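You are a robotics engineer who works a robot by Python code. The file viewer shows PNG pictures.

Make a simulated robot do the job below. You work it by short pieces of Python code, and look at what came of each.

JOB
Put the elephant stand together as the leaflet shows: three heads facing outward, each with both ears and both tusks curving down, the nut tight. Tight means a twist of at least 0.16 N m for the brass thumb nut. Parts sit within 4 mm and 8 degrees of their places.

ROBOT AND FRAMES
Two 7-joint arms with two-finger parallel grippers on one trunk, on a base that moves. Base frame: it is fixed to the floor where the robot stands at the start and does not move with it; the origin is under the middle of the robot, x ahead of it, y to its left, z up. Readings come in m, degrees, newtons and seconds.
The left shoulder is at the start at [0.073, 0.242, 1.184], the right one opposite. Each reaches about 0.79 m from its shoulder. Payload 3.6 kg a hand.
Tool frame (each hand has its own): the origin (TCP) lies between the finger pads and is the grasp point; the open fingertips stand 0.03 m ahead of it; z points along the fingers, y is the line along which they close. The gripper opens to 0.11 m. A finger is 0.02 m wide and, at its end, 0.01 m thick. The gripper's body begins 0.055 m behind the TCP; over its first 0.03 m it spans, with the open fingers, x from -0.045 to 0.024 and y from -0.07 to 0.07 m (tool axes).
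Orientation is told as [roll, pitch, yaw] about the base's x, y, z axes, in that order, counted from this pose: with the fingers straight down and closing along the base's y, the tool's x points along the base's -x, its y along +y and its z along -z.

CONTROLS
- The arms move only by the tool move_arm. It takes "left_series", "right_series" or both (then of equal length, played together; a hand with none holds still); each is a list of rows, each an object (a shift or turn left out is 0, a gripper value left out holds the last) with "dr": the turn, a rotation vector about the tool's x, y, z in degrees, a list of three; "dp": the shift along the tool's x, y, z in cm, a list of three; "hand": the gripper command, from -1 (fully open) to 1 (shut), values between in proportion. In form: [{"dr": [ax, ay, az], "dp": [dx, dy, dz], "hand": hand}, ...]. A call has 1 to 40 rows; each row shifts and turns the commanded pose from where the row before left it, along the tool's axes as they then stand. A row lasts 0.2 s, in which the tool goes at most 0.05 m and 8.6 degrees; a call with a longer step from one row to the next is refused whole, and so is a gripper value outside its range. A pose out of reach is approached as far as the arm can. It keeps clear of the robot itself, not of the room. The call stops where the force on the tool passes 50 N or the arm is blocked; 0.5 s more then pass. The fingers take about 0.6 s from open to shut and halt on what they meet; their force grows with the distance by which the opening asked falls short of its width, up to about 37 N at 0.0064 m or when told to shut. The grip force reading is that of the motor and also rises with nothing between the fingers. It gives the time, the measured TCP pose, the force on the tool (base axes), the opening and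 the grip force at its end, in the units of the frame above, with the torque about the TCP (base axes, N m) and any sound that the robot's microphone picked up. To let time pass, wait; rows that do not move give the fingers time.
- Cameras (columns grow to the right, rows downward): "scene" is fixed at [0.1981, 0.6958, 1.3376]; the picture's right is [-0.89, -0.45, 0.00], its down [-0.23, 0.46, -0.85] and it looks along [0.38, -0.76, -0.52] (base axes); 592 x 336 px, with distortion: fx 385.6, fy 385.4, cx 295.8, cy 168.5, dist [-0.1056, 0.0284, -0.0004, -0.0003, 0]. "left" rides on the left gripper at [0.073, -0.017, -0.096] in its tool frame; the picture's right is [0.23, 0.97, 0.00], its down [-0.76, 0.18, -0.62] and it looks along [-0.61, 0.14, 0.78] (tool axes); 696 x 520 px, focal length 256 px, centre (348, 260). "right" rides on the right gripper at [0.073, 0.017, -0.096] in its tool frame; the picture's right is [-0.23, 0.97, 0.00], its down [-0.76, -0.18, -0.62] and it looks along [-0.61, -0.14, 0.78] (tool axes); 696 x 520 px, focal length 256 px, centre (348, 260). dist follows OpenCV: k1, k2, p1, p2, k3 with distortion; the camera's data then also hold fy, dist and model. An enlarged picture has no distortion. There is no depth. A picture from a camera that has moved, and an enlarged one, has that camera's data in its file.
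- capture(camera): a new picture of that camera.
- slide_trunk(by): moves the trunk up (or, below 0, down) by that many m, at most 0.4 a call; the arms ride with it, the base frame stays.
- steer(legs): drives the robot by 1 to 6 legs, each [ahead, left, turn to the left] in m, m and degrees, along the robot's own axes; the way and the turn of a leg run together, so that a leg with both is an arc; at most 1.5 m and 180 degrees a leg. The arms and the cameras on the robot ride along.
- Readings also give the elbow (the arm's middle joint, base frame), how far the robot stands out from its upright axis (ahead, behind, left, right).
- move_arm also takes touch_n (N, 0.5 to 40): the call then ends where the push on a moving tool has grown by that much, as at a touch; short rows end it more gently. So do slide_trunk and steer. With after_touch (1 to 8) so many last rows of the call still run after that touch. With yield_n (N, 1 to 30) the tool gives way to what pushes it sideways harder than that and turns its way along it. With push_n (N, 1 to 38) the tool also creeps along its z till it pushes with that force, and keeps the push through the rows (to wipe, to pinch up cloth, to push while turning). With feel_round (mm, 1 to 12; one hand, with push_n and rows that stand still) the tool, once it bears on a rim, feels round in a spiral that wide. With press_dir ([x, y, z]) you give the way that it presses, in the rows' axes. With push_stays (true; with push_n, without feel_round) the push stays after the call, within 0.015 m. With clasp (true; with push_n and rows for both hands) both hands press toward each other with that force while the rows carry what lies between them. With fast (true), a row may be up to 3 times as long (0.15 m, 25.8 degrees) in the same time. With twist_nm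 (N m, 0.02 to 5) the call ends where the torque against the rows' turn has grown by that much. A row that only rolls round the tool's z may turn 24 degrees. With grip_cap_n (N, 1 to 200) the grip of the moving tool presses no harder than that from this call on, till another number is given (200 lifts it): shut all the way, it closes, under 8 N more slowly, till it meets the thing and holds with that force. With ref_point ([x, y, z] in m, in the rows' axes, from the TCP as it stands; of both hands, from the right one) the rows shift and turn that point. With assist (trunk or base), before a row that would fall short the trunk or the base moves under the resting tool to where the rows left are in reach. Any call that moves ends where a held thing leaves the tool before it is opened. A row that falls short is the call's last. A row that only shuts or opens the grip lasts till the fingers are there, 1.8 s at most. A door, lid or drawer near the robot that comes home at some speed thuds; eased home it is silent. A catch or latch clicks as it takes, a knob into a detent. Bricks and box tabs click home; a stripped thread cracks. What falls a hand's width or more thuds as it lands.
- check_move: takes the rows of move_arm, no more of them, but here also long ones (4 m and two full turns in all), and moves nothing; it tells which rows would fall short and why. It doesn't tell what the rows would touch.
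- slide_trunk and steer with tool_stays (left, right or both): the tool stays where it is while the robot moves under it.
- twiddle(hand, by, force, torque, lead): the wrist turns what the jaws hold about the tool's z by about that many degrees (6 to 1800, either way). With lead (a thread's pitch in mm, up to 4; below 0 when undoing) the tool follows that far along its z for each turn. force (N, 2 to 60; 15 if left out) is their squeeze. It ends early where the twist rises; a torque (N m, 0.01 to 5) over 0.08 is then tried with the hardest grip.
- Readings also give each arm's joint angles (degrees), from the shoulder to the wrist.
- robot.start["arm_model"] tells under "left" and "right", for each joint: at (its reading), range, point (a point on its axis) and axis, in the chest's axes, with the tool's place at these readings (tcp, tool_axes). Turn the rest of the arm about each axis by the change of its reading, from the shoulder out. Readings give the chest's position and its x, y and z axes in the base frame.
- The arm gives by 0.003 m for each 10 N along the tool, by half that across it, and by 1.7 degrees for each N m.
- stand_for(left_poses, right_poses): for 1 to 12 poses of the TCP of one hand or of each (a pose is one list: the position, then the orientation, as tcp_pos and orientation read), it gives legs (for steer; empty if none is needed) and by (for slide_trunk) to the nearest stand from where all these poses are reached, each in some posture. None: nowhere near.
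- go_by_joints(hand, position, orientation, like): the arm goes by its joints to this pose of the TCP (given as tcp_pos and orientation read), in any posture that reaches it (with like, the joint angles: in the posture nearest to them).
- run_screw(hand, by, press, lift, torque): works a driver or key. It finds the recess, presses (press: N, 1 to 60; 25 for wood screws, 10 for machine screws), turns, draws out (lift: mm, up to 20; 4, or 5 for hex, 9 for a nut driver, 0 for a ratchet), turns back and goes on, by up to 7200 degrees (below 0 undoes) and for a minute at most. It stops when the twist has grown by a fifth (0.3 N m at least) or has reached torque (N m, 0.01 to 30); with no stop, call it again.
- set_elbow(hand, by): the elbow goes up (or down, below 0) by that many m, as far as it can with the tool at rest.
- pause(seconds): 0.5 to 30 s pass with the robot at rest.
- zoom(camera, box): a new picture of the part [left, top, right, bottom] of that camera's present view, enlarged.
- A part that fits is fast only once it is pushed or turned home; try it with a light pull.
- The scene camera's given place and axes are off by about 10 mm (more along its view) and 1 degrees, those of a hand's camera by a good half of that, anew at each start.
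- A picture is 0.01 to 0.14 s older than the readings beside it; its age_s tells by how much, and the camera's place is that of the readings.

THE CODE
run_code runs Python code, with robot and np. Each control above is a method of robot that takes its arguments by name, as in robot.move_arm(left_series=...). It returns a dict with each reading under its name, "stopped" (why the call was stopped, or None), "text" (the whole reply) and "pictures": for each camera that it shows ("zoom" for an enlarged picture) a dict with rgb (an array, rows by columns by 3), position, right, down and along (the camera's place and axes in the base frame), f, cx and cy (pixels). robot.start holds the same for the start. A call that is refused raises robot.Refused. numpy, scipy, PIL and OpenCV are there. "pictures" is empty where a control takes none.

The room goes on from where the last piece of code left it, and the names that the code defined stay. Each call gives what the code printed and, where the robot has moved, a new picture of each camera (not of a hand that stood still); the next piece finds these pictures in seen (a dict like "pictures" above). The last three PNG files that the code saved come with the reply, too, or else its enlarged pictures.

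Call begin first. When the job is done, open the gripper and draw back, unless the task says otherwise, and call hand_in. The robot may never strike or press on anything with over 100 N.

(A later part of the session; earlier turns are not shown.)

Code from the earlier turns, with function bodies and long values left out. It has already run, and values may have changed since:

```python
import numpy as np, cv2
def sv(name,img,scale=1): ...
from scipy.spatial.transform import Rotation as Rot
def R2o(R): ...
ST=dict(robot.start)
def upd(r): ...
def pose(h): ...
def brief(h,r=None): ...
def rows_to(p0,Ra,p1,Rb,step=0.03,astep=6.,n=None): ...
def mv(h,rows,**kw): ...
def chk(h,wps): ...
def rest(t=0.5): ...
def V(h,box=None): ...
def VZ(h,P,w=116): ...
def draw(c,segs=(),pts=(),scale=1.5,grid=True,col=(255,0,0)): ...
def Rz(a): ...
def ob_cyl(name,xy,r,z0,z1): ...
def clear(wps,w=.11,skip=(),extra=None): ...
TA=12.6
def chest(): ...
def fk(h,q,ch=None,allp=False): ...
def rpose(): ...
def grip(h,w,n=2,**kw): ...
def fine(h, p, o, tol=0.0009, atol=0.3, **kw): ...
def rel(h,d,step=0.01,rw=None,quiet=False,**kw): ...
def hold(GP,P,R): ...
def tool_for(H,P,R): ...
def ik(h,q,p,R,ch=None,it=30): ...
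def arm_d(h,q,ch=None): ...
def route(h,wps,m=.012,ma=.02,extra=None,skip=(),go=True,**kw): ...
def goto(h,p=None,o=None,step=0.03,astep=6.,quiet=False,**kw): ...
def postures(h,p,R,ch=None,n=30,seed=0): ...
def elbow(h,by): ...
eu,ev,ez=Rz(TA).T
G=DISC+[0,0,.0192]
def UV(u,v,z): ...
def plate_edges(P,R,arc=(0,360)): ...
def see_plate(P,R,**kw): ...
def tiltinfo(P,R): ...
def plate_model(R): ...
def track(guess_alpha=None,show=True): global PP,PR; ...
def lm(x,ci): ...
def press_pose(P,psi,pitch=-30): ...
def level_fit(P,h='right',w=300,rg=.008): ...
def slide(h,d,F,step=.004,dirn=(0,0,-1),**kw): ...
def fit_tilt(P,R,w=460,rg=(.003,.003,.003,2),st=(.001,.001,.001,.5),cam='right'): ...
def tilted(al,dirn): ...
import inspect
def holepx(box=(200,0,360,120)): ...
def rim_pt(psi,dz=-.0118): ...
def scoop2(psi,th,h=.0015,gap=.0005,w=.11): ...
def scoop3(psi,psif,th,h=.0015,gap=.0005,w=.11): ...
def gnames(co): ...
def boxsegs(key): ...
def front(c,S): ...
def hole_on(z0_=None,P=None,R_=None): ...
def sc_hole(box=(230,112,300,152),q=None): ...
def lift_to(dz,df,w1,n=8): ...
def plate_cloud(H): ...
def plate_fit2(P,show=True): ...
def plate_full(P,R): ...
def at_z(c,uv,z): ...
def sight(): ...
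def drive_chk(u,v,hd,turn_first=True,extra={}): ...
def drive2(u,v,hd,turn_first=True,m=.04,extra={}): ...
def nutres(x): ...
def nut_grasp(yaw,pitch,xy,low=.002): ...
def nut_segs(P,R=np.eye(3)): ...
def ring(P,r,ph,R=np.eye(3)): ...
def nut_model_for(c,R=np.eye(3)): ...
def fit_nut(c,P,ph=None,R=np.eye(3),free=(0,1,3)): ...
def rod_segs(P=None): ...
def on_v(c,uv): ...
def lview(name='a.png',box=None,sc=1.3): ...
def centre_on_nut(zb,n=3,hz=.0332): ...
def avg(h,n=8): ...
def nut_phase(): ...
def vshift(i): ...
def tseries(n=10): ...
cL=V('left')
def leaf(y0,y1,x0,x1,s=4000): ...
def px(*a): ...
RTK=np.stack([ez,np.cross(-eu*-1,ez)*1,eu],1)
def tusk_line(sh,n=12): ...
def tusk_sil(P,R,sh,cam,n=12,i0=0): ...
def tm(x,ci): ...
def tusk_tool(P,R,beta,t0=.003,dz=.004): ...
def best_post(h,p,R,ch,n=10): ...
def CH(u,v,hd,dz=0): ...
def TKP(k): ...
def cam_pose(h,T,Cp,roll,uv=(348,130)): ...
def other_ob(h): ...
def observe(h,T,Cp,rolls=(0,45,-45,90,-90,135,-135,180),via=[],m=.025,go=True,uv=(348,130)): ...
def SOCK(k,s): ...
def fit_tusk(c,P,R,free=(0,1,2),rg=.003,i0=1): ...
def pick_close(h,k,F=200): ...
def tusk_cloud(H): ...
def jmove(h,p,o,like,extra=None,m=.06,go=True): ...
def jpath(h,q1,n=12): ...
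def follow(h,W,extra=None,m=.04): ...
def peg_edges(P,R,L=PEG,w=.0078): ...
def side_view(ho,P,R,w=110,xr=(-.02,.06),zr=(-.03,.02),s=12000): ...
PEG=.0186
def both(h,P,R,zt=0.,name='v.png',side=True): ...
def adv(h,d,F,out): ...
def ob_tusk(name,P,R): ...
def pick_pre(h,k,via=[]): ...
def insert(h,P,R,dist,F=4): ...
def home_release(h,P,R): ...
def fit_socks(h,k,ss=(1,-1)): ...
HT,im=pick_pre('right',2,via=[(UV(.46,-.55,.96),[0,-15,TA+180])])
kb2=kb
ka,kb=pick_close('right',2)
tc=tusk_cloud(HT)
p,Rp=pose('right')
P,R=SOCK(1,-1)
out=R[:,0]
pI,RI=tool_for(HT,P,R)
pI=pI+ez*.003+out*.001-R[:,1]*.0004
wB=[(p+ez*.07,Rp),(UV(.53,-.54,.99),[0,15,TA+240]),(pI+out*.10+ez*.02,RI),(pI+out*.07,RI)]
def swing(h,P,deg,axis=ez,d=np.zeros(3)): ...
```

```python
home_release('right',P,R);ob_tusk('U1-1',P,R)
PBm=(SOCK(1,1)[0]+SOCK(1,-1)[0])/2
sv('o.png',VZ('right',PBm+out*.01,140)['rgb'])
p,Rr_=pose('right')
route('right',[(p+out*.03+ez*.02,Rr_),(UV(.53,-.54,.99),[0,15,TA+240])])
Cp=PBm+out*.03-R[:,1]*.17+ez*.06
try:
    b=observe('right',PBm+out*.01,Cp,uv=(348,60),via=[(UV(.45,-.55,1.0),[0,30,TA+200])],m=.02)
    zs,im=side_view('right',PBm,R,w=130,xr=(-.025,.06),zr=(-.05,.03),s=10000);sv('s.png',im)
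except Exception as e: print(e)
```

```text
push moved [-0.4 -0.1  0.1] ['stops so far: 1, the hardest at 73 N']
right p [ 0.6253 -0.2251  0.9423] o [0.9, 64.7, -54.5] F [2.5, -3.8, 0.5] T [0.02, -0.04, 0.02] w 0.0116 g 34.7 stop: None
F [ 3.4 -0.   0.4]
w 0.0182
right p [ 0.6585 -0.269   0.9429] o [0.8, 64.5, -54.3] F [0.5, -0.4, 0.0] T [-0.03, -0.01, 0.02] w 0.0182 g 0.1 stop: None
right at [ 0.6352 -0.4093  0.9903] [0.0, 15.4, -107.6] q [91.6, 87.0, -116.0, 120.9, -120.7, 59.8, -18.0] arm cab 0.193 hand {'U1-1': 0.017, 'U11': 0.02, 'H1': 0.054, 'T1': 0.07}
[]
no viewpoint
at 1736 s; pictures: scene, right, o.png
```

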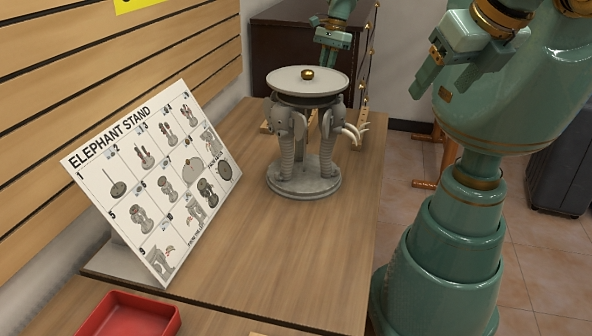

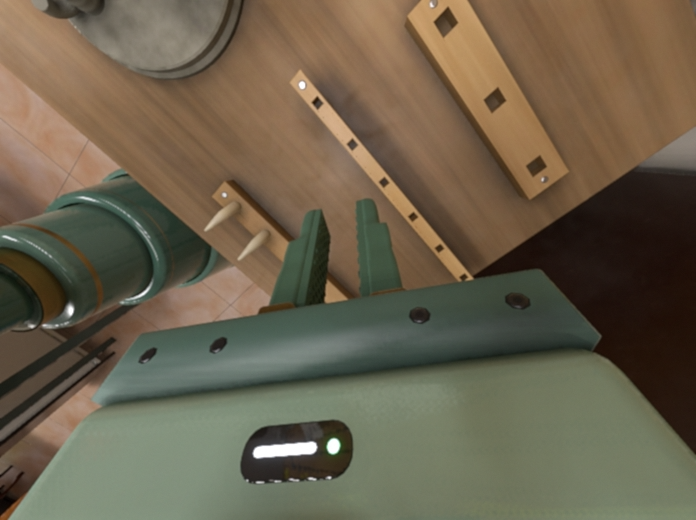

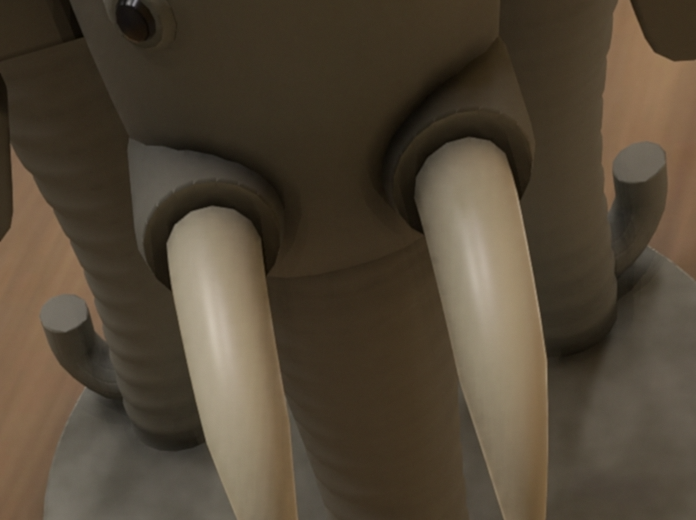

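```python
x,y,hh=rpose()
pk=np.array([x,y,0])+Rz(hh)@[.33,-.40,1.2]
route('right',[(UV(.5,-.55,1.1),[0,5,TA+180]),(pk,[0,0,hh+120])]);print(ST['right_elbow'])
def best_like(h,p,R,ch,sg=1,n=16):
    ps=[a for a in postures(h,p,R,ch,n=n) if a[2][5]*sg>0]
    if not ps: return None
    a=max(ps,key=lambda a:min(a[0]*400,a[3]));return (round(a[0],3),a[1],a[2].round(0).astype(int).tolist(),round(a[3]))
for st in [(.05,-.5,0),(.05,-.6,0),(.05,-.45,-20),(.05,-.35,-35),(.05,-.55,-20)]:
    for k in (0,1):
        p,R=tusk_tool(TKP(k),RTK,25);print(st,k,best_like('left',p,R,CH(*st)))
for st in [(.07,-.05,-35),(.07,-.1,-35),(.07,-.1,-45),(.07,0,-45)]:
    p,R=tusk_tool(*SOCK(2,1),25);print(st,best_like('left',p,R,CH(*st)),best_like('left',p+SOCK(2,1)[1][:,0]*.07,R,CH(*st)))
for s in (1,-1):
    p,R=tusk_tool(*SOCK(2,s),25);o_=SOCK(2,s)[1][:,0]
    for d in (.03,.05,.07): print(s,d,clear([(p+o_*d,R)],.02,skip=('H2',)))
```

```text
right at [ 0.6322 -0.4311  1.2026] [0.3, -0.5, 153.5] q [107.7, 85.0, -88.6, 121.6, -126.7, 129.3, 51.1] arm cab 0.239 hand {'ears': 0.13, 'plate': 0.139, 'U1-1': 0.155, 'H1': 0.158}
[0.5156, -0.6871, 1.325]
(0.05, -0.5, 0) 0 (0.02, 'plate', [47, 7, -74, 59, -150, 110, 14], 14)
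(0.05, -0.5, 0) 1 (0.102, 'E1-1', [30, -23, -11, 49, 127, 130, -24], 0)
(0.05, -0.6, 0) 0 (0.073, 'E1-1', [21, -11, -2, 70, 111, 150, -56], 12)
(0.05, -0.6, 0) 1 (0.046, 'plate', [57, 16, -93, 66, -127, 96, 22], 37)
(0.05, -0.45, -20) 0 (0.024, 'plate', [82, 13, -142, 78, -64, 48, 46], 5)
(0.05, -0.45, -20) 1 (0.056, 'plate', [80, 6, -140, 69, -62, 53, 45], 7)
(0.05, -0.35, -35) 0 (0.024, 'plate', [83, 15, -144, 78, -55, 42, 54], 3)
(0.05, -0.35, -35) 1 (0.051, 'plate', [80, 9, -140, 67, -55, 49, 52], 7)
(0.05, -0.55, -20) 0 (0.034, 'plate', [85, 27, -146, 89, -71, 44, 45], 1)
(0.05, -0.55, -20) 1 (0.042, 'plate', [75, 28, -127, 84, -90, 59, 50], 20)
(0.07, -0.05, -35) (0.077, 'leaflet', [29, 27, -8, 61, -127, 116, -136], 36) (0.041, 'leaflet', [37, 37, -25, 47, -110, 116, -146], 26)
(0.07, -0.1, -35) (0.077, 'leaflet', [24, 34, -11, 64, -118, 116, -138], 34) (0.041, 'leaflet', [32, 40, -17, 48, -117, 124, -153], 19)
(0.07, -0.1, -45) (0.077, 'leaflet', [6, 45, -2, 74, -103, 106, -133], 39) (0.041, 'leaflet', [11, 51, -6, 60, -102, 115, -148], 24)
(0.07, 0, -45) (0.077, 'leaflet', [44, 57, -69, 70, -52, 71, -130], 42) (0.041, 'leaflet', [23, 41, -9, 59, -109, 110, -137], 35)
1 0.03 {'T2': 0.045, 'leaflet': 0.045, 'S2': 0.056, 'E21': 0.057}
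1 0.05 {'leaflet': 0.035, 'T2': 0.065, 'S2': 0.075, 'E21': 0.077}
1 0.07 {'leaflet': 0.025, 'wall': 0.082, 'T2': 0.085, 'S2': 0.095}
-1 0.03 {'leaflet': 0.021, 'T2': 0.045, 'S2': 0.056, 'E2-1': 0.057}
-1 0.05 {'leaflet': 0.01, 'T2': 0.065, 'wall': 0.066, 'S2': 0.075}
-1 0.07 {'leaflet': 0.0, 'wall': 0.054, 'T2': 0.085, 'S2': 0.095}
at 1740 s; pictures: scene, right
```

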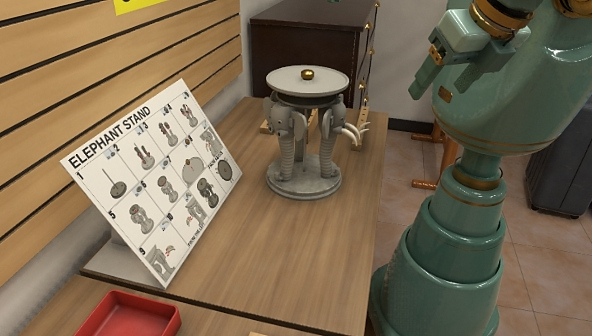

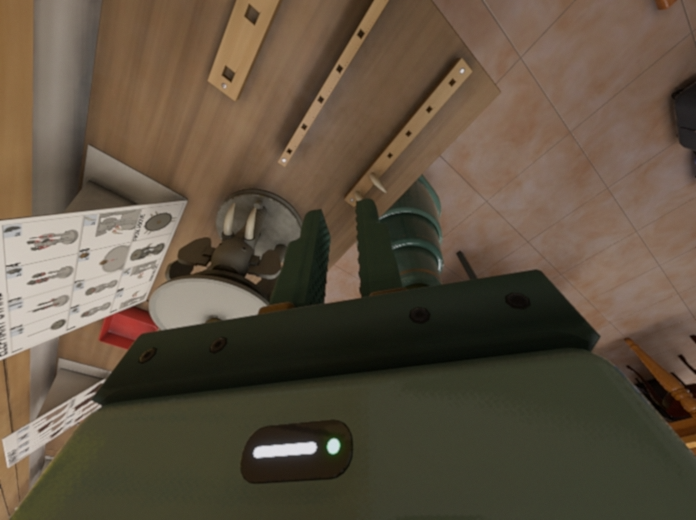

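```python
c=V('right');sv('a.png',draw(c,front(c,boxsegs('leaflet')),scale=1.5,grid=False))
sv('b.png',draw(cL,front(cL,boxsegs('leaflet')),scale=1.5,grid=False))
for st in [(.05,-.7,0),(.05,-.78,0),(.03,-.7,-15),(.03,-.8,-15)]:
    for k in (0,1):
        p,R=tusk_tool(TKP(k),RTK,25);print(st,k,best_like('left',p,R,CH(*st),n=24))
for beta in (25,32):
    p,R=tusk_tool(*SOCK(2,-1),beta);Rs=SOCK(2,-1)[1];o_=Rs[:,0]
    print(beta,clear([(p+o_*.03,R),(p,R),(p+o_*.025+ez*.03,R),(p+o_*.03+ez*.05+Rs[:,1]*.08,R)],.02,skip=('H2',)),clear([tusk_tool(TKP(0),RTK,beta)],.03,skip=('K0','tusks')))
```

```text
(0.05, -0.7, 0) 0 (0.044, 'plate', [57, 36, -93, 73, -124, 93, 10], 40)
(0.05, -0.7, 0) 1 (0.071, 'plate', [52, 30, -85, 73, -134, 100, 12], 30)
(0.05, -0.78, 0) 0 (0.075, 'U1-1', [26, -7, 28, 71, 97, 143, -82], 16)
(0.05, -0.78, 0) 1 (0.098, 'plate', [76, 33, -128, 73, -91, 71, 13], 19)
(0.03, -0.7, -15) 0 (0.047, 'E1-1', [22, 46, -44, 84, -152, 112, 1], 12)
(0.03, -0.7, -15) 1 (0.086, 'plate', [83, 37, -142, 84, -77, 53, 29], 5)
(0.03, -0.8, -15) 0 (0.075, 'U1-1', [19, 1, 43, 79, 97, 149, -91], 15)
(0.03, -0.8, -15) 1 (0.114, 'U1-1', [78, -8, 135, 82, 57, 64, -70], 12)
25 {'T2': 0.016, 'leaflet': 0.021, 'E2-1': 0.027, 'S2': 0.029} {'K1': 0.013, 'table': 0.029, 'ears': 0.032, 'U1-1': 0.041}
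32 {'T2': 0.016, 'E2-1': 0.027, 'S2': 0.029, 'E21': 0.039} {'K1': 0.013, 'ears': 0.014, 'table': 0.029, 'U1-1': 0.042}
at 1740 s; pictures: a.png, b.png
```

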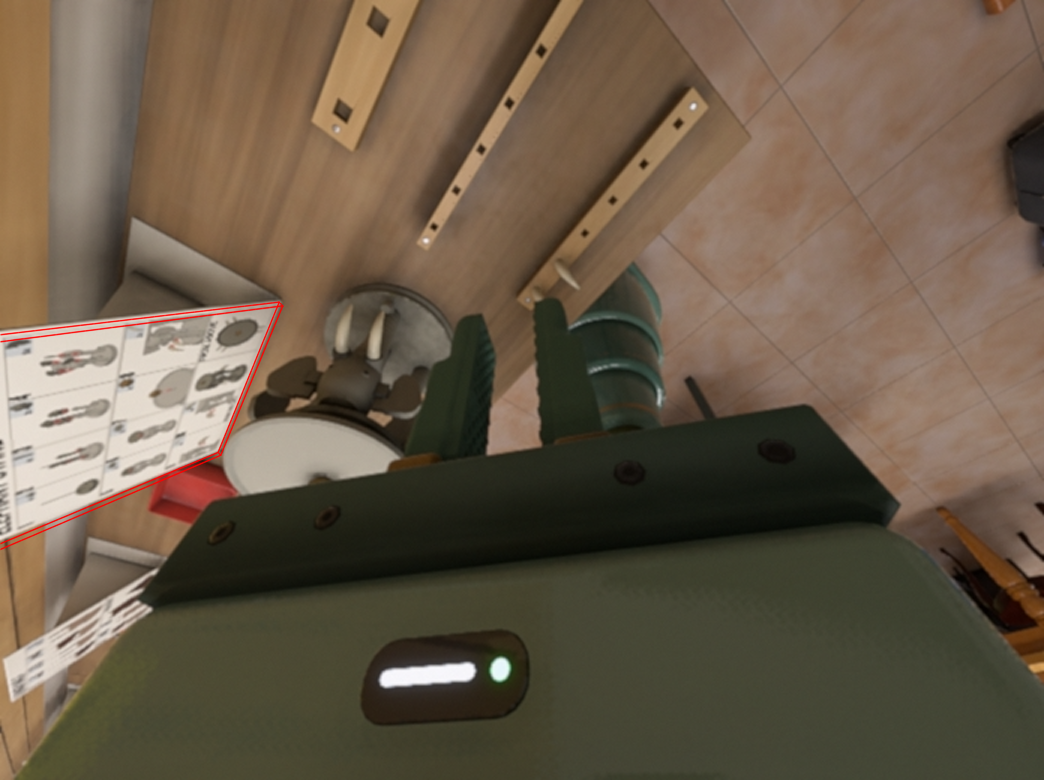

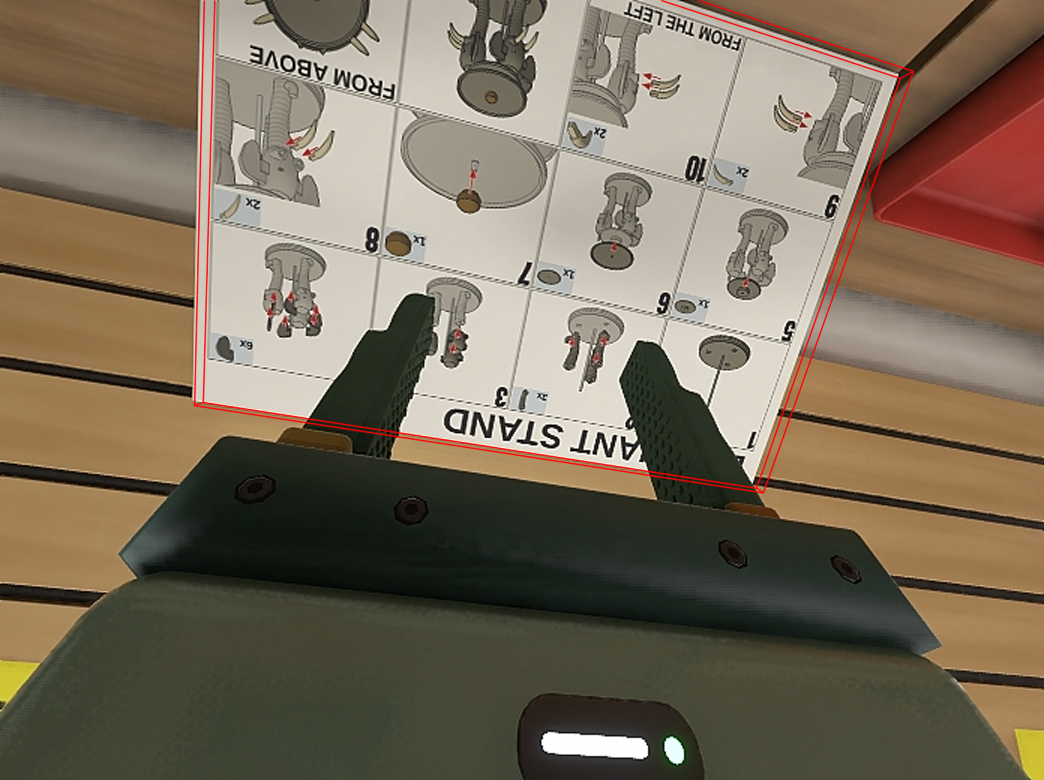

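```python
for st in [(.05,-.72,0,0),(.05,-.72,0,.08),(.05,-.8,0,0),(.05,-.72,12,0)]:
    ch=CH(*st)
    for k in (0,1,2,3):
        p,R=tusk_tool(TKP(k),RTK,31);ps=[a for a in postures('left',p,R,ch,n=24) if a[2][5]>0 and a[2][4]<0]
        print(st,k,[(round(a[4][2],2),round(a[0],3),a[1],round(a[3])) for a in sorted(ps,key=lambda a:a[4][2])][::max(1,len(ps)//4)])
```

```text
(0.05, -0.72, 0, 0) 0 [(np.float64(1.09), 0.052, 'E1-1', 0), (np.float64(1.15), 0.046, 'plate', 42), (np.float64(1.22), 0.059, 'plate', 2), (np.float64(1.22), 0.06, 'plate', 0)]
(0.05, -0.72, 0, 0) 1 [(np.float64(1.08), 0.087, 'E1-1', 0), (np.float64(1.12), 0.079, 'plate', 28), (np.float64(1.22), 0.097, 'plate', 1), (np.float64(1.22), 0.098, 'plate', 0)]
(0.05, -0.72, 0, 0) 2 [(np.float64(1.08), 0.114, 'ears', 1), (np.float64(1.11), 0.104, 'plate', 28), (np.float64(1.22), 0.114, 'ears', 3), (np.float64(1.22), 0.114, 'ears', 0)]
(0.05, -0.72, 0, 0) 3 [(np.float64(1.12), 0.114, 'ears', 38), (np.float64(1.21), 0.114, 'ears', 4)]
(0.05, -0.72, 0, 0.08) 0 [(np.float64(1.15), 0.061, 'U1-1', 1), (np.float64(1.21), 0.061, 'U1-1', 4)]
(0.05, -0.72, 0, 0.08) 1 [(np.float64(1.15), 0.104, 'U1-1', 2), (np.float64(1.19), 0.104, 'U1-1', 32), (np.float64(1.21), 0.104, 'U1-1', 4)]
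(0.05, -0.72, 0, 0.08) 2 [(np.float64(1.15), 0.114, 'ears', 2), (np.float64(1.19), 0.114, 'ears', 28), (np.float64(1.2), 0.114, 'ears', 3)]
(0.05, -0.72, 0, 0.08) 3 [(np.float64(1.18), 0.114, 'ears', 2), (np.float64(1.18), 0.114, 'ears', 9), (np.float64(1.18), 0.114, 'ears', 5)]
(0.05, -0.8, 0, 0) 0 [(np.float64(1.1), 0.061, 'U1-1', 0), (np.float64(1.21), 0.061, 'U1-1', 13), (np.float64(1.22), 0.061, 'U1-1', 0), (np.float64(1.22), 0.061, 'U1-1', 0)]
(0.05, -0.8, 0, 0) 1 [(np.float64(1.09), 0.104, 'E1-1', 0), (np.float64(1.21), 0.104, 'U1-1', 14), (np.float64(1.22), 0.104, 'U1-1', 1), (np.float64(1.22), 0.104, 'U1-1', 0)]
(0.05, -0.8, 0, 0) 2 [(np.float64(1.08), 0.114, 'ears', 0), (np.float64(1.14), 0.114, 'ears', 36), (np.float64(1.22), 0.114, 'ears', 1), (np.float64(1.22), 0.114, 'ears', 1)]
(0.05, -0.8, 0, 0) 3 [(np.float64(1.08), 0.114, 'ears', 1), (np.float64(1.11), 0.114, 'ears', 26), (np.float64(1.22), 0.114, 'ears', 2), (np.float64(1.22), 0.114, 'ears', 0)]
(0.05, -0.72, 12, 0) 0 [(np.float64(1.11), 0.061, 'U1-1', 0), (np.float64(1.19), 0.061, 'U1-1', 0)]
(0.05, -0.72, 12, 0) 1 [(np.float64(1.11), 0.104, 'U1-1', 6), (np.float64(1.19), 0.104, 'U1-1', 0)]
(0.05, -0.72, 12, 0) 2 [(np.float64(1.11), 0.114, 'ears', 10), (np.float64(1.18), 0.114, 'ears', 0)]
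(0.05, -0.72, 12, 0) 3 [(np.float64(1.17), 0.114, 'ears', 0), (np.float64(1.17), 0.114, 'ears', 0)]
at 1740 s; pictures: none, as the robot has not moved
```

```python
x,y,hh=rpose()
route('right',[(UV(.27,-.68,1.15),[0,0,TA+150])])
rest(.5);c=V('right');cFl=c
G=[np.linspace(UV(u,-1.4,0),UV(u,-.3,0),40) for u in np.arange(-.4,.61,.1)]+[np.linspace(UV(-.4,v,0),UV(.6,v,0),40) for v in np.arange(-1.4,-.29,.1)]
im=draw(c,front(c,G),scale=1.5,grid=True,col=(255,80,80));sv('a.png',im)
```

```text
{'cab': 0.223, 'plate': 0.247, 'wall': 0.255, 'H1': 0.269} ({'cab': 0.237, 'wall': 0.342, 'plate': 0.367}, array([ 119.,  147.,  -91.,  144., -164.,  164.,  -25.]), np.float64(0.0738)) right hand would fall short: row 2, 3 (row 2: joint 4 at its end (1 is at the shoulder); short by 0.057 m and 2.0 degrees; the last pose is in reach with the trunk moved by -0.15 m; with assist the robot looks for a place from which the rows are in reach)
Traceback (most recent call last):
  File "code245", line 2, in <module>
    route('right',[(UV(.27,-.68,1.15),[0,0,TA+150])])
    ~~~~~^^^^^^^^^^^^^^^^^^^^^^^^^^^^^^^^^^^^^^^^^^^^
  File "code40", line 31, in route
    if go: raise Exception('route refused')
           ^^^^^^^^^^^^^^^^^^^^^^^^^^^^^^^^
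Exception: route refused
at 1740 s; pictures: scene
```

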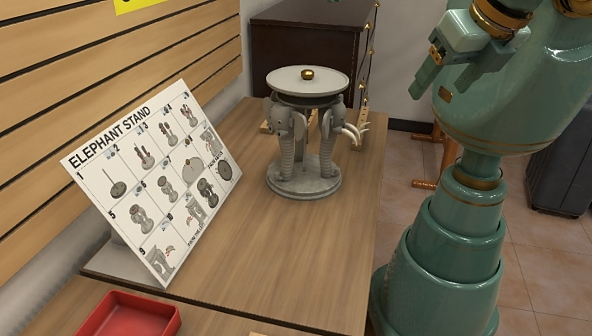

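```python
print(drive_chk(-.02,-.4,TA,True),drive_chk(-.02,-.4,TA,False))
drive2(-.02,-.4,TA,turn_first=False)
rest(.5);c=V('right');cFl=c
G=[np.linspace(UV(u,-1.4,0),UV(u,-.3,0),40) for u in np.arange(-.4,.61,.2)]+[np.linspace(UV(-.4,v,0),UV(.6,v,0),40) for v in np.arange(-1.4,-.29,.2)]
im=draw(c,front(c,G),[UV(0,-.8,0)],scale=1.5,grid=True,col=(255,80,80));sv('a.png',im)
```

```text
{'lhand plate': 0.157, 'rhand cab': 0.171, 'lhand H0': 0.192, 'lhand E0-1': 0.194} {'lhand plate': 0.159, 'rhand cab': 0.169, 'lhand H0': 0.192, 'lhand E0-1': 0.2}
{'lhand plate': 0.159, 'rhand cab': 0.169, 'lhand H0': 0.192, 'lhand E0-1': 0.2}
robot 0.0638 -0.3948 13.2 uv [-0.0239 -0.3992] None [0.394, 0.318, 0.58, 0.615]
at 1743 s; pictures: scene, right, left, a.png
```

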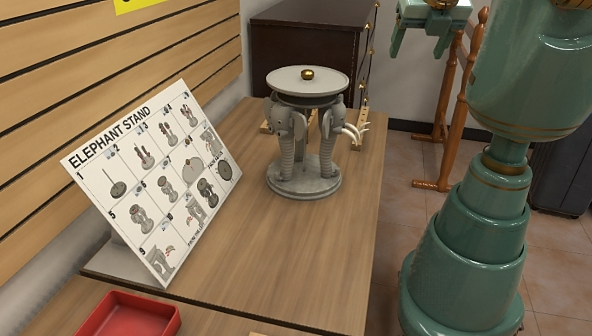

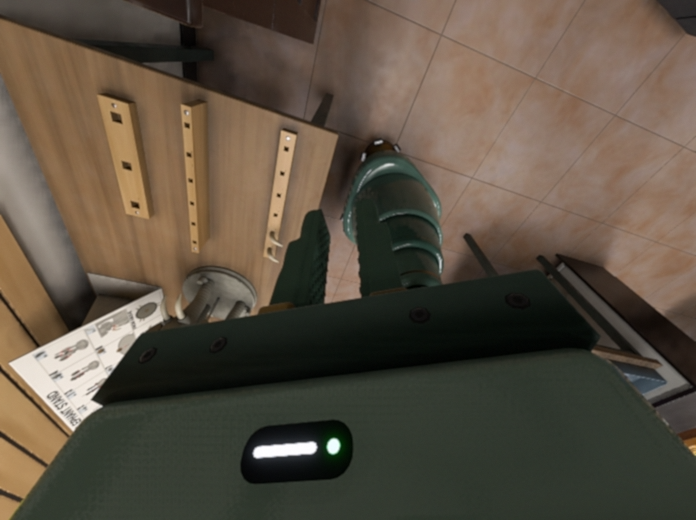

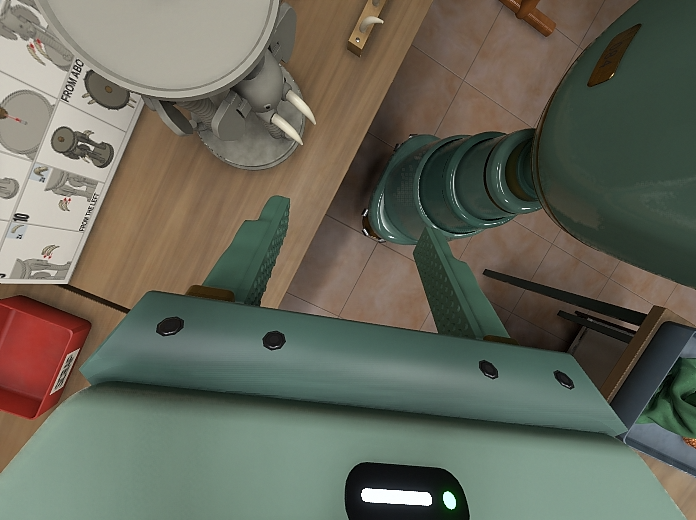

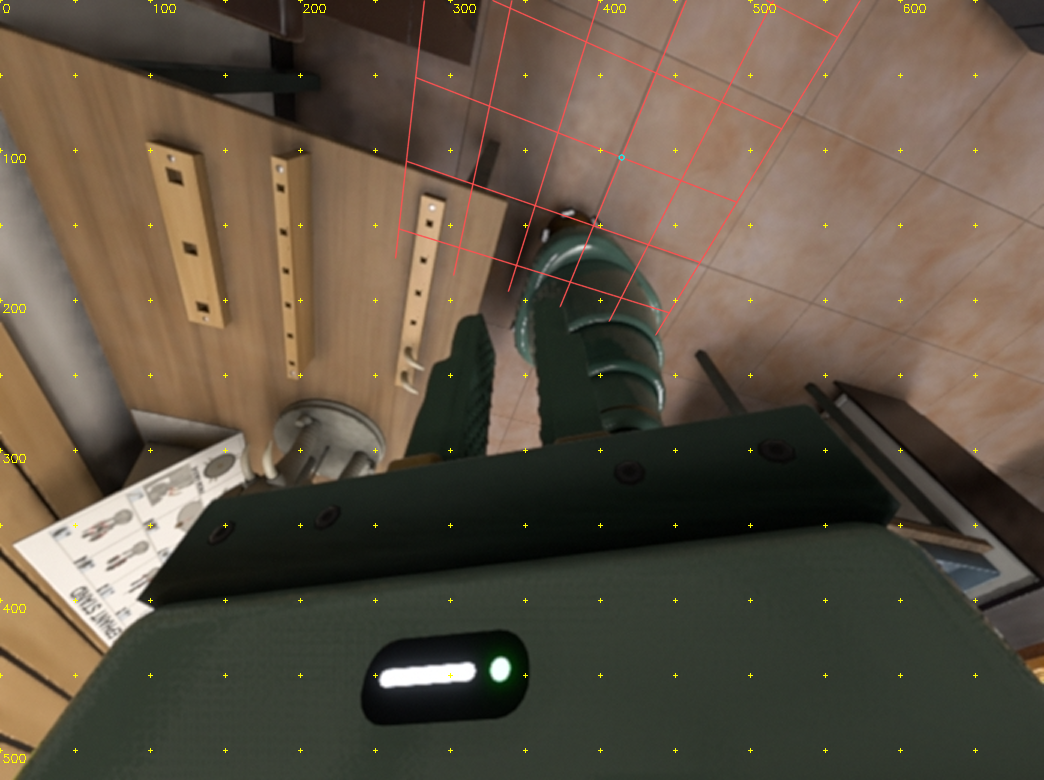

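```python
ob_cyl('leg',UV(.36,-.73,0),.025,0,.76)
drive2(.04,-.77,TA,turn_first=False)
rest(.5);print(Rz(-TA)@pose('left')[0],ST['left_orientation'],ST['left_joint angles'],ST['left_elbow'])
BETA=31
p,R=tusk_tool(TKP(1),RTK,BETA,t0=.0035)
route('left',[(UV(.38,-.52,1.05),[0,0,TA+160]),(p+ez*.065,R),(p,R)],go=False,skip=('K1','K0'))
print(chk('left',[(UV(.38,-.52,1.05),[0,0,TA+160]),(p+ez*.065,R),(p,R)]))
```

```text
{'lhand plate': 0.12, 'rhand cab': 0.138, 'lhand H0': 0.159, 'lhand disc': 0.162}
robot 0.2039 -0.7416 13.2 uv [ 0.0372 -0.7682] None [0.394, 0.305, 0.579, 0.616]
[ 0.3576 -0.4666  1.18  ] [0.2, 30.1, 119.0] [4.6, 124.8, -13.6, 132.3, -49.8, 47.3, -75.9] [0.1561, -0.2375, 1.4836]
{'tusks': 0.003, 'ears': 0.017, 'table': 0.029, 'U1-1': 0.091} ({'plate': 0.114, 'E1-1': 0.136, 'E01': 0.148}, array([-66., 147.,  14., 107., -65.,  34.,  24.]), np.float64(0.1371)) every row is in reach
every row is in reach
at 1747 s; pictures: scene, right, left
```

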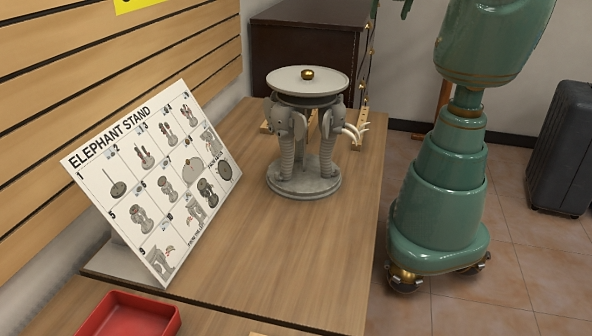

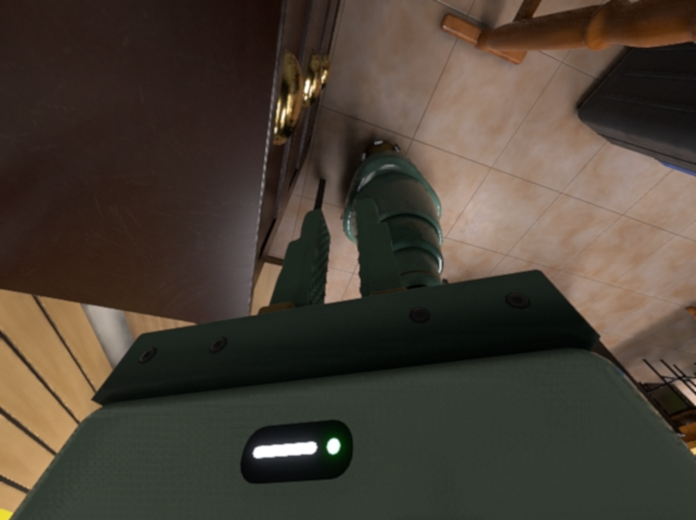

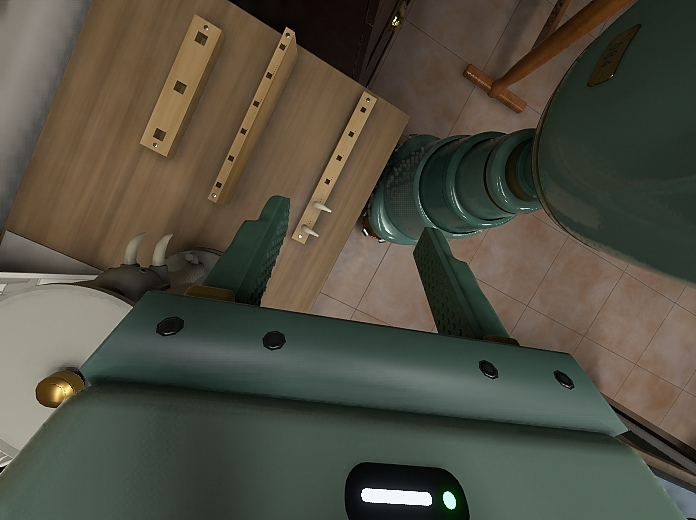

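```python
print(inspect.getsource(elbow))
goto('left',UV(.42,-.56,1.14),[0,10,TA+130],step=.02);print(ST['left_joint angles'],ST['left_elbow'])
elbow('left',1.30-ST['left_elbow'][2]);print(ST['left_joint angles'],ST['left_elbow'],Rz(-TA)@ST['left_elbow'])
route('left',[(UV(.40,-.54,1.02),[0,-5,TA+170]),(p+ez*.065,R),(p,R)],go=False,skip=('K1','K0'))
```

```text
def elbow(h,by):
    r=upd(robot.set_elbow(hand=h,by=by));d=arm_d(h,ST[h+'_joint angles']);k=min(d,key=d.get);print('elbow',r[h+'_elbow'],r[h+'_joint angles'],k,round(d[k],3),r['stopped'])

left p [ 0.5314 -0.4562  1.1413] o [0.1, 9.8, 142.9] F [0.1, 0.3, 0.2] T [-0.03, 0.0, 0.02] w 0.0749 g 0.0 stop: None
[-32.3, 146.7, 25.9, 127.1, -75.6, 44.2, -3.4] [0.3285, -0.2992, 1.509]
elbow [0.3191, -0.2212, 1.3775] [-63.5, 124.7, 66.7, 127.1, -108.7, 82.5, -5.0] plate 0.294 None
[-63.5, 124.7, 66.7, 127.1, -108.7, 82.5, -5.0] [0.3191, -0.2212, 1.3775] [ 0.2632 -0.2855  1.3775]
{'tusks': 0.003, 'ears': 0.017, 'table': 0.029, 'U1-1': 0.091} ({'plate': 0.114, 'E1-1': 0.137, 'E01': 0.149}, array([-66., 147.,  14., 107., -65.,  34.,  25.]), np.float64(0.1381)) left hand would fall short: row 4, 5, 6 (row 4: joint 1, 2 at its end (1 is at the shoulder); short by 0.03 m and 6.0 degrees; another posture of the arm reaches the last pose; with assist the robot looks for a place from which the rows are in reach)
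at 1750 s; pictures: scene, left
```

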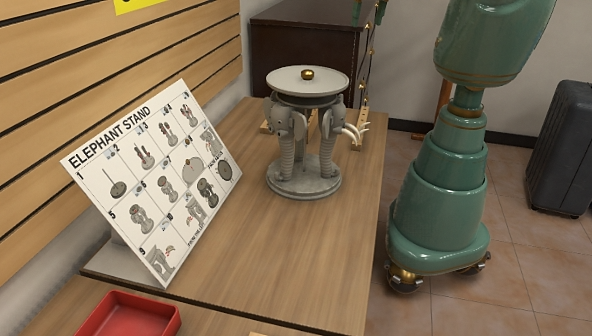

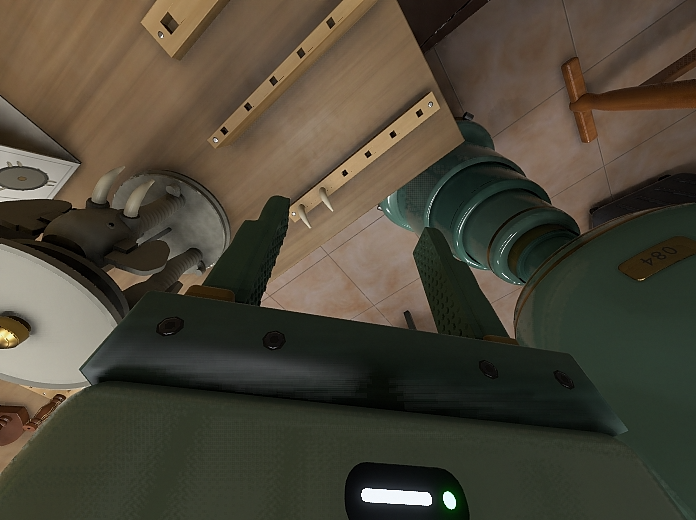

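```python
q=np.array(ST['left_joint angles']);p0,R0_=pose('left')
qs=np.r_[q[0]+180,180-q[1],q[2]-180,q[3:]]
qs,e=ik('left',qs,p0,R0_,it=60);print(qs,e)
W=jpath('left',qs);print([(Rz(-TA)@w[0]).round(2).tolist() for w in W]);jmove('left',p0,R0_,qs,go=False)
qm=q.copy();qm[1]=97;pm,Rm_=fk('left',qm);print(Rz(-TA)@pm,R2o(Rm_),clear(jpath('left',qm),.075),arm_d('left',qm)['plate'],chk('left',jpath('left',qm)))
```

```text
[ 116.5952   55.1585 -113.2188  126.8406 -108.4559   82.6335   -5.2847] 7.35795122201509e-06
[[0.42, -0.5, 1.15], [0.42, -0.44, 1.16], [0.41, -0.4, 1.16], [0.4, -0.39, 1.16], [0.39, -0.39, 1.14], [0.4, -0.41, 1.13], [0.4, -0.45, 1.12], [0.41, -0.49, 1.12], [0.41, -0.53, 1.13], [0.41, -0.56, 1.13], [0.41, -0.57, 1.13], [0.42, -0.56, 1.14]]
q1 [ 117.   55. -113.  127. -108.   83.   -5.] {'plate': 0.094, 'E01': 0.129, 'E1-1': 0.13, 'disc': 0.135} arm plate 0.233
[ 0.4064 -0.442   1.1359] [  9.0432  16.4078 170.3511] {'plate': 0.117, 'E1-1': 0.142, 'E01': 0.15, 'disc': 0.156} 0.2548386585836204 every row is in reach
at 1750 s; pictures: scene
```

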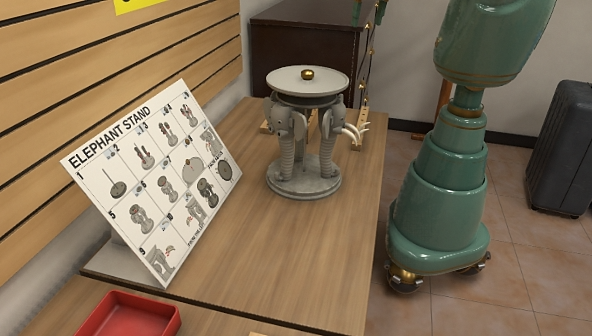

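```python
upd(robot.slide_trunk(by=.10));brief('left')
p0,R0_=pose('left')
try: jmove('left',p0,R0_,qs)
except robot.Refused as e: print('refused',e)
print(ST['left_joint angles'],ST['left_elbow'])
```

```text
left p [ 0.5326 -0.4554  1.2388] o [0.2, 9.9, 142.7] F [-0.6, 0.0, 0.7] T [0.03, 0.0, -0.01] w 0.0749 g 0.0 stop: None
q1 [ 114.   54. -114.  124. -108.   81.   -7.] {'plate': 0.166, 'nut': 0.201, 'disc': 0.209, 'E01': 0.211} arm plate 0.315
left p [ 0.533  -0.4537  1.2383] o [0.3, 9.6, 142.6] F [0.5, 0.4, 0.2] T [-0.03, -0.02, -0.01] w 0.0749 g 0.0 stop: None
[111.4, 54.1, -111.8, 123.4, -109.1, 82.9, -7.5]
[111.4, 54.1, -111.8, 123.4, -109.1, 82.9, -7.5] [0.3131, -0.2257, 1.4742]
at 1756 s; pictures: scene, right, left
```

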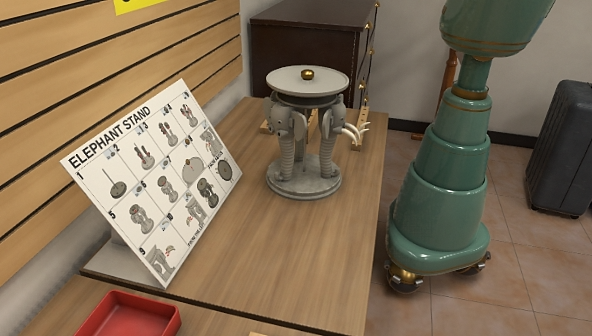

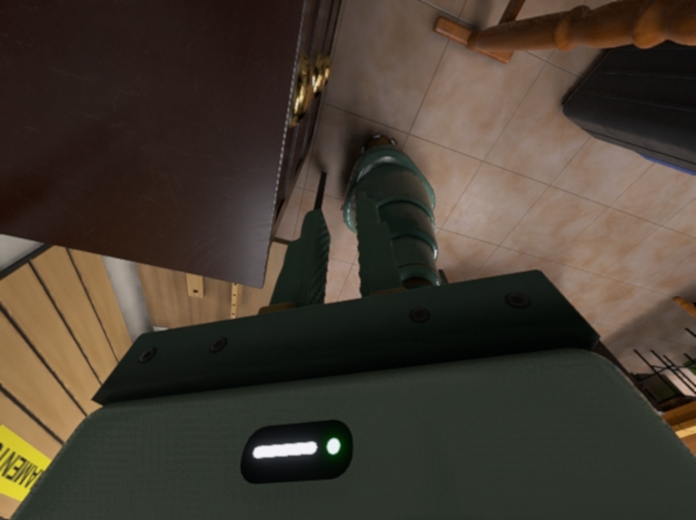

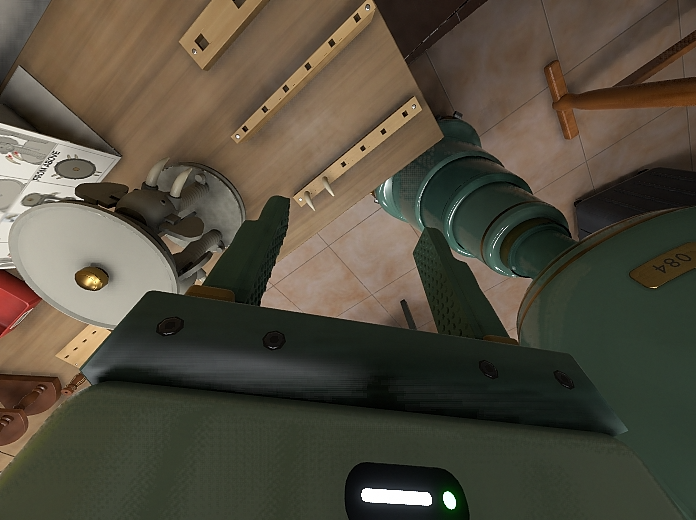

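```python
upd(robot.slide_trunk(by=-.10));brief('left');print(chest()[0])
p,R=tusk_tool(TKP(1),RTK,BETA,t0=.0035)
route('left',[(UV(.41,-.54,1.02),[0,-10,TA+170]),(p+ez*.065,R),(p,R)],go=False,skip=('K1','K0'))
p,R=tusk_tool(TKP(0),RTK,BETA,t0=.0035)
route('left',[(UV(.41,-.54,1.02),[0,-10,TA+170]),(p+ez*.065-ev*.03,R),(p+ez*.065,R),(p,R)],go=False,skip=('K1','K0'))
```

```text
left p [ 0.5317 -0.4557  1.1392] o [0.3, 9.8, 142.6] F [-0.6, 0.5, -0.5] T [0.03, -0.03, -0.01] w 0.0749 g 0.0 stop: None
[ 0.2283 -0.7376  1.3113]
{'tusks': 0.003, 'ears': 0.017, 'table': 0.029, 'U1-1': 0.091} ({'plate': 0.091, 'E1-1': 0.096, 'U1-1': 0.104}, array([  62.,   32., -101.,   62., -115.,   96.,    0.]), np.float64(0.0)) every row is in reach
{'tusks': 0.003, 'ears': 0.017, 'table': 0.029, 'U1-1': 0.041} ({'plate': 0.059, 'E1-1': 0.06, 'U1-1': 0.061}, array([  62.,   36., -101.,   60., -114.,   96.,   -6.]), np.float64(0.0)) every row is in reach
at 1758 s; pictures: scene, right, left
```

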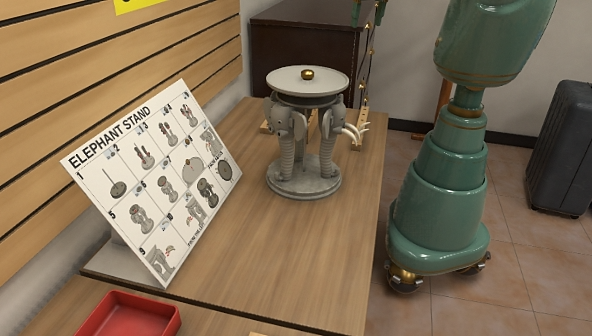

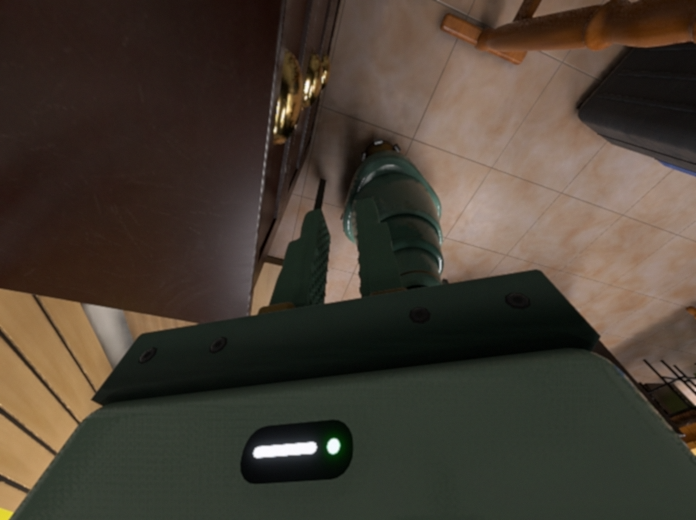

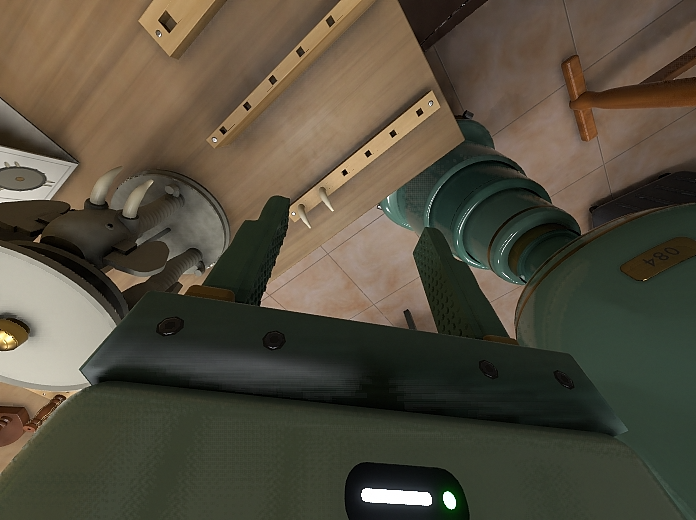

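```python
def pick_pre(h,k,via=[],beta=31):
    P=TKP(k);p,R=tusk_tool(P,RTK,beta,t0=.0035,dz=.003)
    grip(h,.03,grip_cap_n=200)
    route(h,via+[(p+ez*.065,R)],m=.012,step=.025);route(h,[(p+ez*.02,R)],m=.008,skip=(f'K{k}',),step=.01,touch_n=4)
    fine(h,p+ez*.008,R,tol=.0008);rest(.5)
    c=VZ(h,P+RTK@[.018,0,-.008],150);x,im=fit_tusk(c,P,RTK,free=(1,2));print('tusk offset',(x[:3]*1000).round(1))
    P2=P+RTK@np.r_[0,x[1],x[2]*.5];p2,_=tusk_tool(P2,RTK,beta,t0=.0035,dz=.003);d=p2-c['tcp'][0];print('d',(d*1000).round(1))
    rel(h,d,step=.002,quiet=True,touch_n=5);rest(.5)
    for i in range(2):
        c=VZ(h,P+RTK@[.018,0,-.008],150);x,im2=fit_tusk(c,P,RTK,free=(1,2));pp,RR=c['tcp'];H_=hold((pp,RR),P+RTK@np.r_[0,x[1:3]],RTK);print('tusk in tool',(H_[0]*1000).round(1),'nominal',(hold((p,R),P,RTK)[0]*1000).round(1),ST[h+'_wrist_force'])
        if abs(H_[0][1])<.0006 or i: break
        rel(h,RR[:,1]*H_[0][1],quiet=True);rest(.5)
    H_[0][1]=0
    return H_,np.hstack([im,im2])
HT,im=pick_pre('left',1,via=[(UV(.41,-.54,1.02),[0,-10,TA+170])]);sv('k.png',im)
```

```text
left p [ 0.5333 -0.4555  1.1382] o [0.4, 9.7, 142.6] F [0.4, -0.5, 0.3] T [0.01, 0.01, 0.0] w 0.0304 g 0.1 stop: None
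left at [ 0.5156 -0.3955  0.8834] [-0.1, -30.8, -167.2] q [68.3, 38.4, -100.3, 75.8, -116.1, 102.3, 4.5] arm plate 0.095 hand {'K1': 0.027, 'K0': 0.031, 'tusks': 0.069, 'ears': 0.08}
left at [ 0.5157 -0.3981  0.8394] [-0.1, -30.9, -167.2] q [63.5, 33.8, -100.2, 66.7, -115.6, 98.1, 2.2] arm plate 0.091 hand {'K0': 0.013, 'tusks': 0.023, 'ears': 0.036, 'table': 0.049}
fine err mm [ 0.2527 -0.5489 -0.2885] deg [-0.27 -0.09 -0.29]
tusk offset [0.  0.6 2.4]
d [ 0.8  0.  -6.9]
tusk in tool [ 8.3  0.8 36.8] nominal [ 7.   0.  35.9] [-0.2, 0.1, -0.4]
tusk in tool [ 7.9 -0.3 36.9] nominal [ 7.   0.  35.9] [1.2, -0.5, 0.1]
at 1772 s; pictures: scene, left, k.png
```

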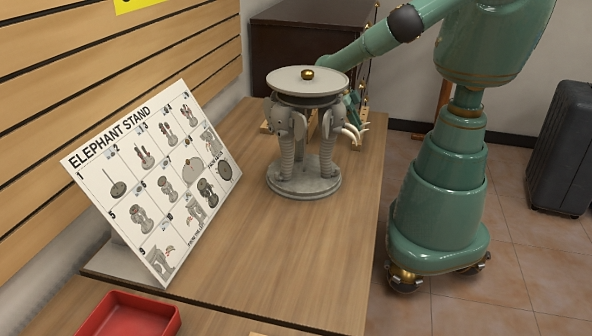

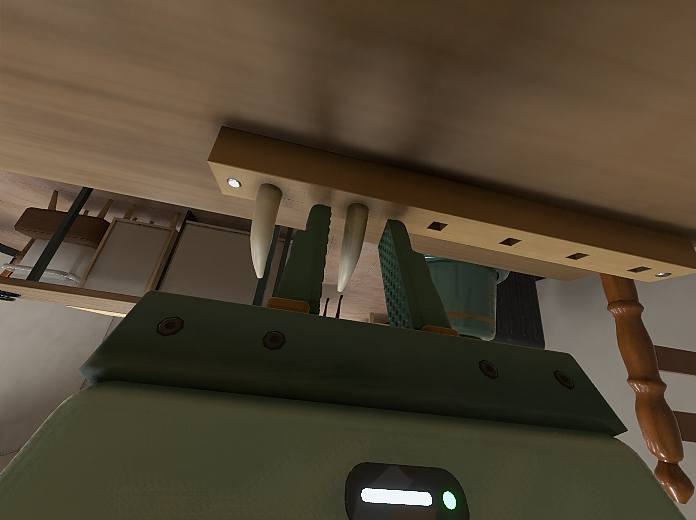

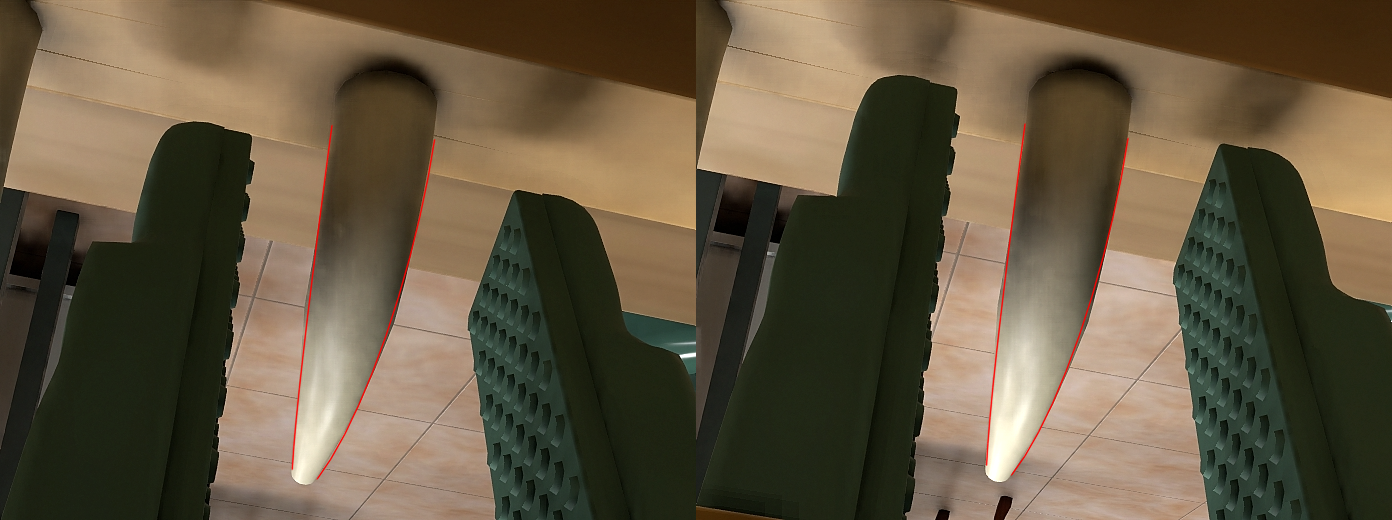

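```python
ka,kb=pick_close('left',1);tc=tusk_cloud(HT);kL1=kb
sv('k.png',np.clip(np.hstack([ka['rgb'],kb['rgb']])*1.4,0,255).astype(np.uint8))
p,Rp=pose('left')
route('left',[(p+ez*.06-ev*.02,Rp),(UV(.42,-.57,1.02),[0,-10,TA+170]),(UV(.43,-.62,1.14),[0,0,TA+170])],extra=tc,m=.008,step=.025)
drive2(-.1,-.5,TA,turn_first=False,extra={'left':tc})
print(Rz(-TA)@pose('left')[0],Rz(-TA)@pose('right')[0],ST['left_joint angles'])
```

```text
left p [ 0.5159 -0.3973  0.8217] o [-0.2, -31.0, -167.2] F [-1.3, 0.0, -0.4] T [0.02, 0.01, 0.03] w 0.0108 g 32.7 stop: None
left p [ 0.5155 -0.3977  0.8254] o [-0.2, -30.9, -167.3] F [1.7, 0.2, -1.2] T [-0.02, -0.17, 0.01] w 0.0108 g 33.2 stop: None
left p [ 0.5178 -0.3989  0.8516] o [-0.2, -31.1, -167.2] F [-0.3, -0.1, 0.3] T [0.04, -0.01, 0.02] w 0.0108 g 33.2 stop: None
left at [ 0.5557 -0.5099  1.1397] [-0.1, -0.4, -177.3] q [95.3, 39.9, -88.5, 116.8, -123.9, 112.3, 29.6] arm plate 0.237 hand {'tusks': 0.013, 'K0': 0.028, 'table': 0.039, 'ears': 0.046}
{'rhand cab': 0.138, 'lhand plate': 0.154, 'lhand E01': 0.171, 'lhand H0': 0.176}
robot 0.0162 -0.5114 12.8 uv [-0.0957 -0.5026] None [0.493, 0.296, 0.481, 0.619]
[ 0.2943 -0.3588  1.1392] [ 0.2385 -0.9074  1.202 ] [95.2, 40.2, -88.4, 117.3, -124.2, 111.9, 30.1]
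at 1787 s; pictures: scene, right, left, k.png
```

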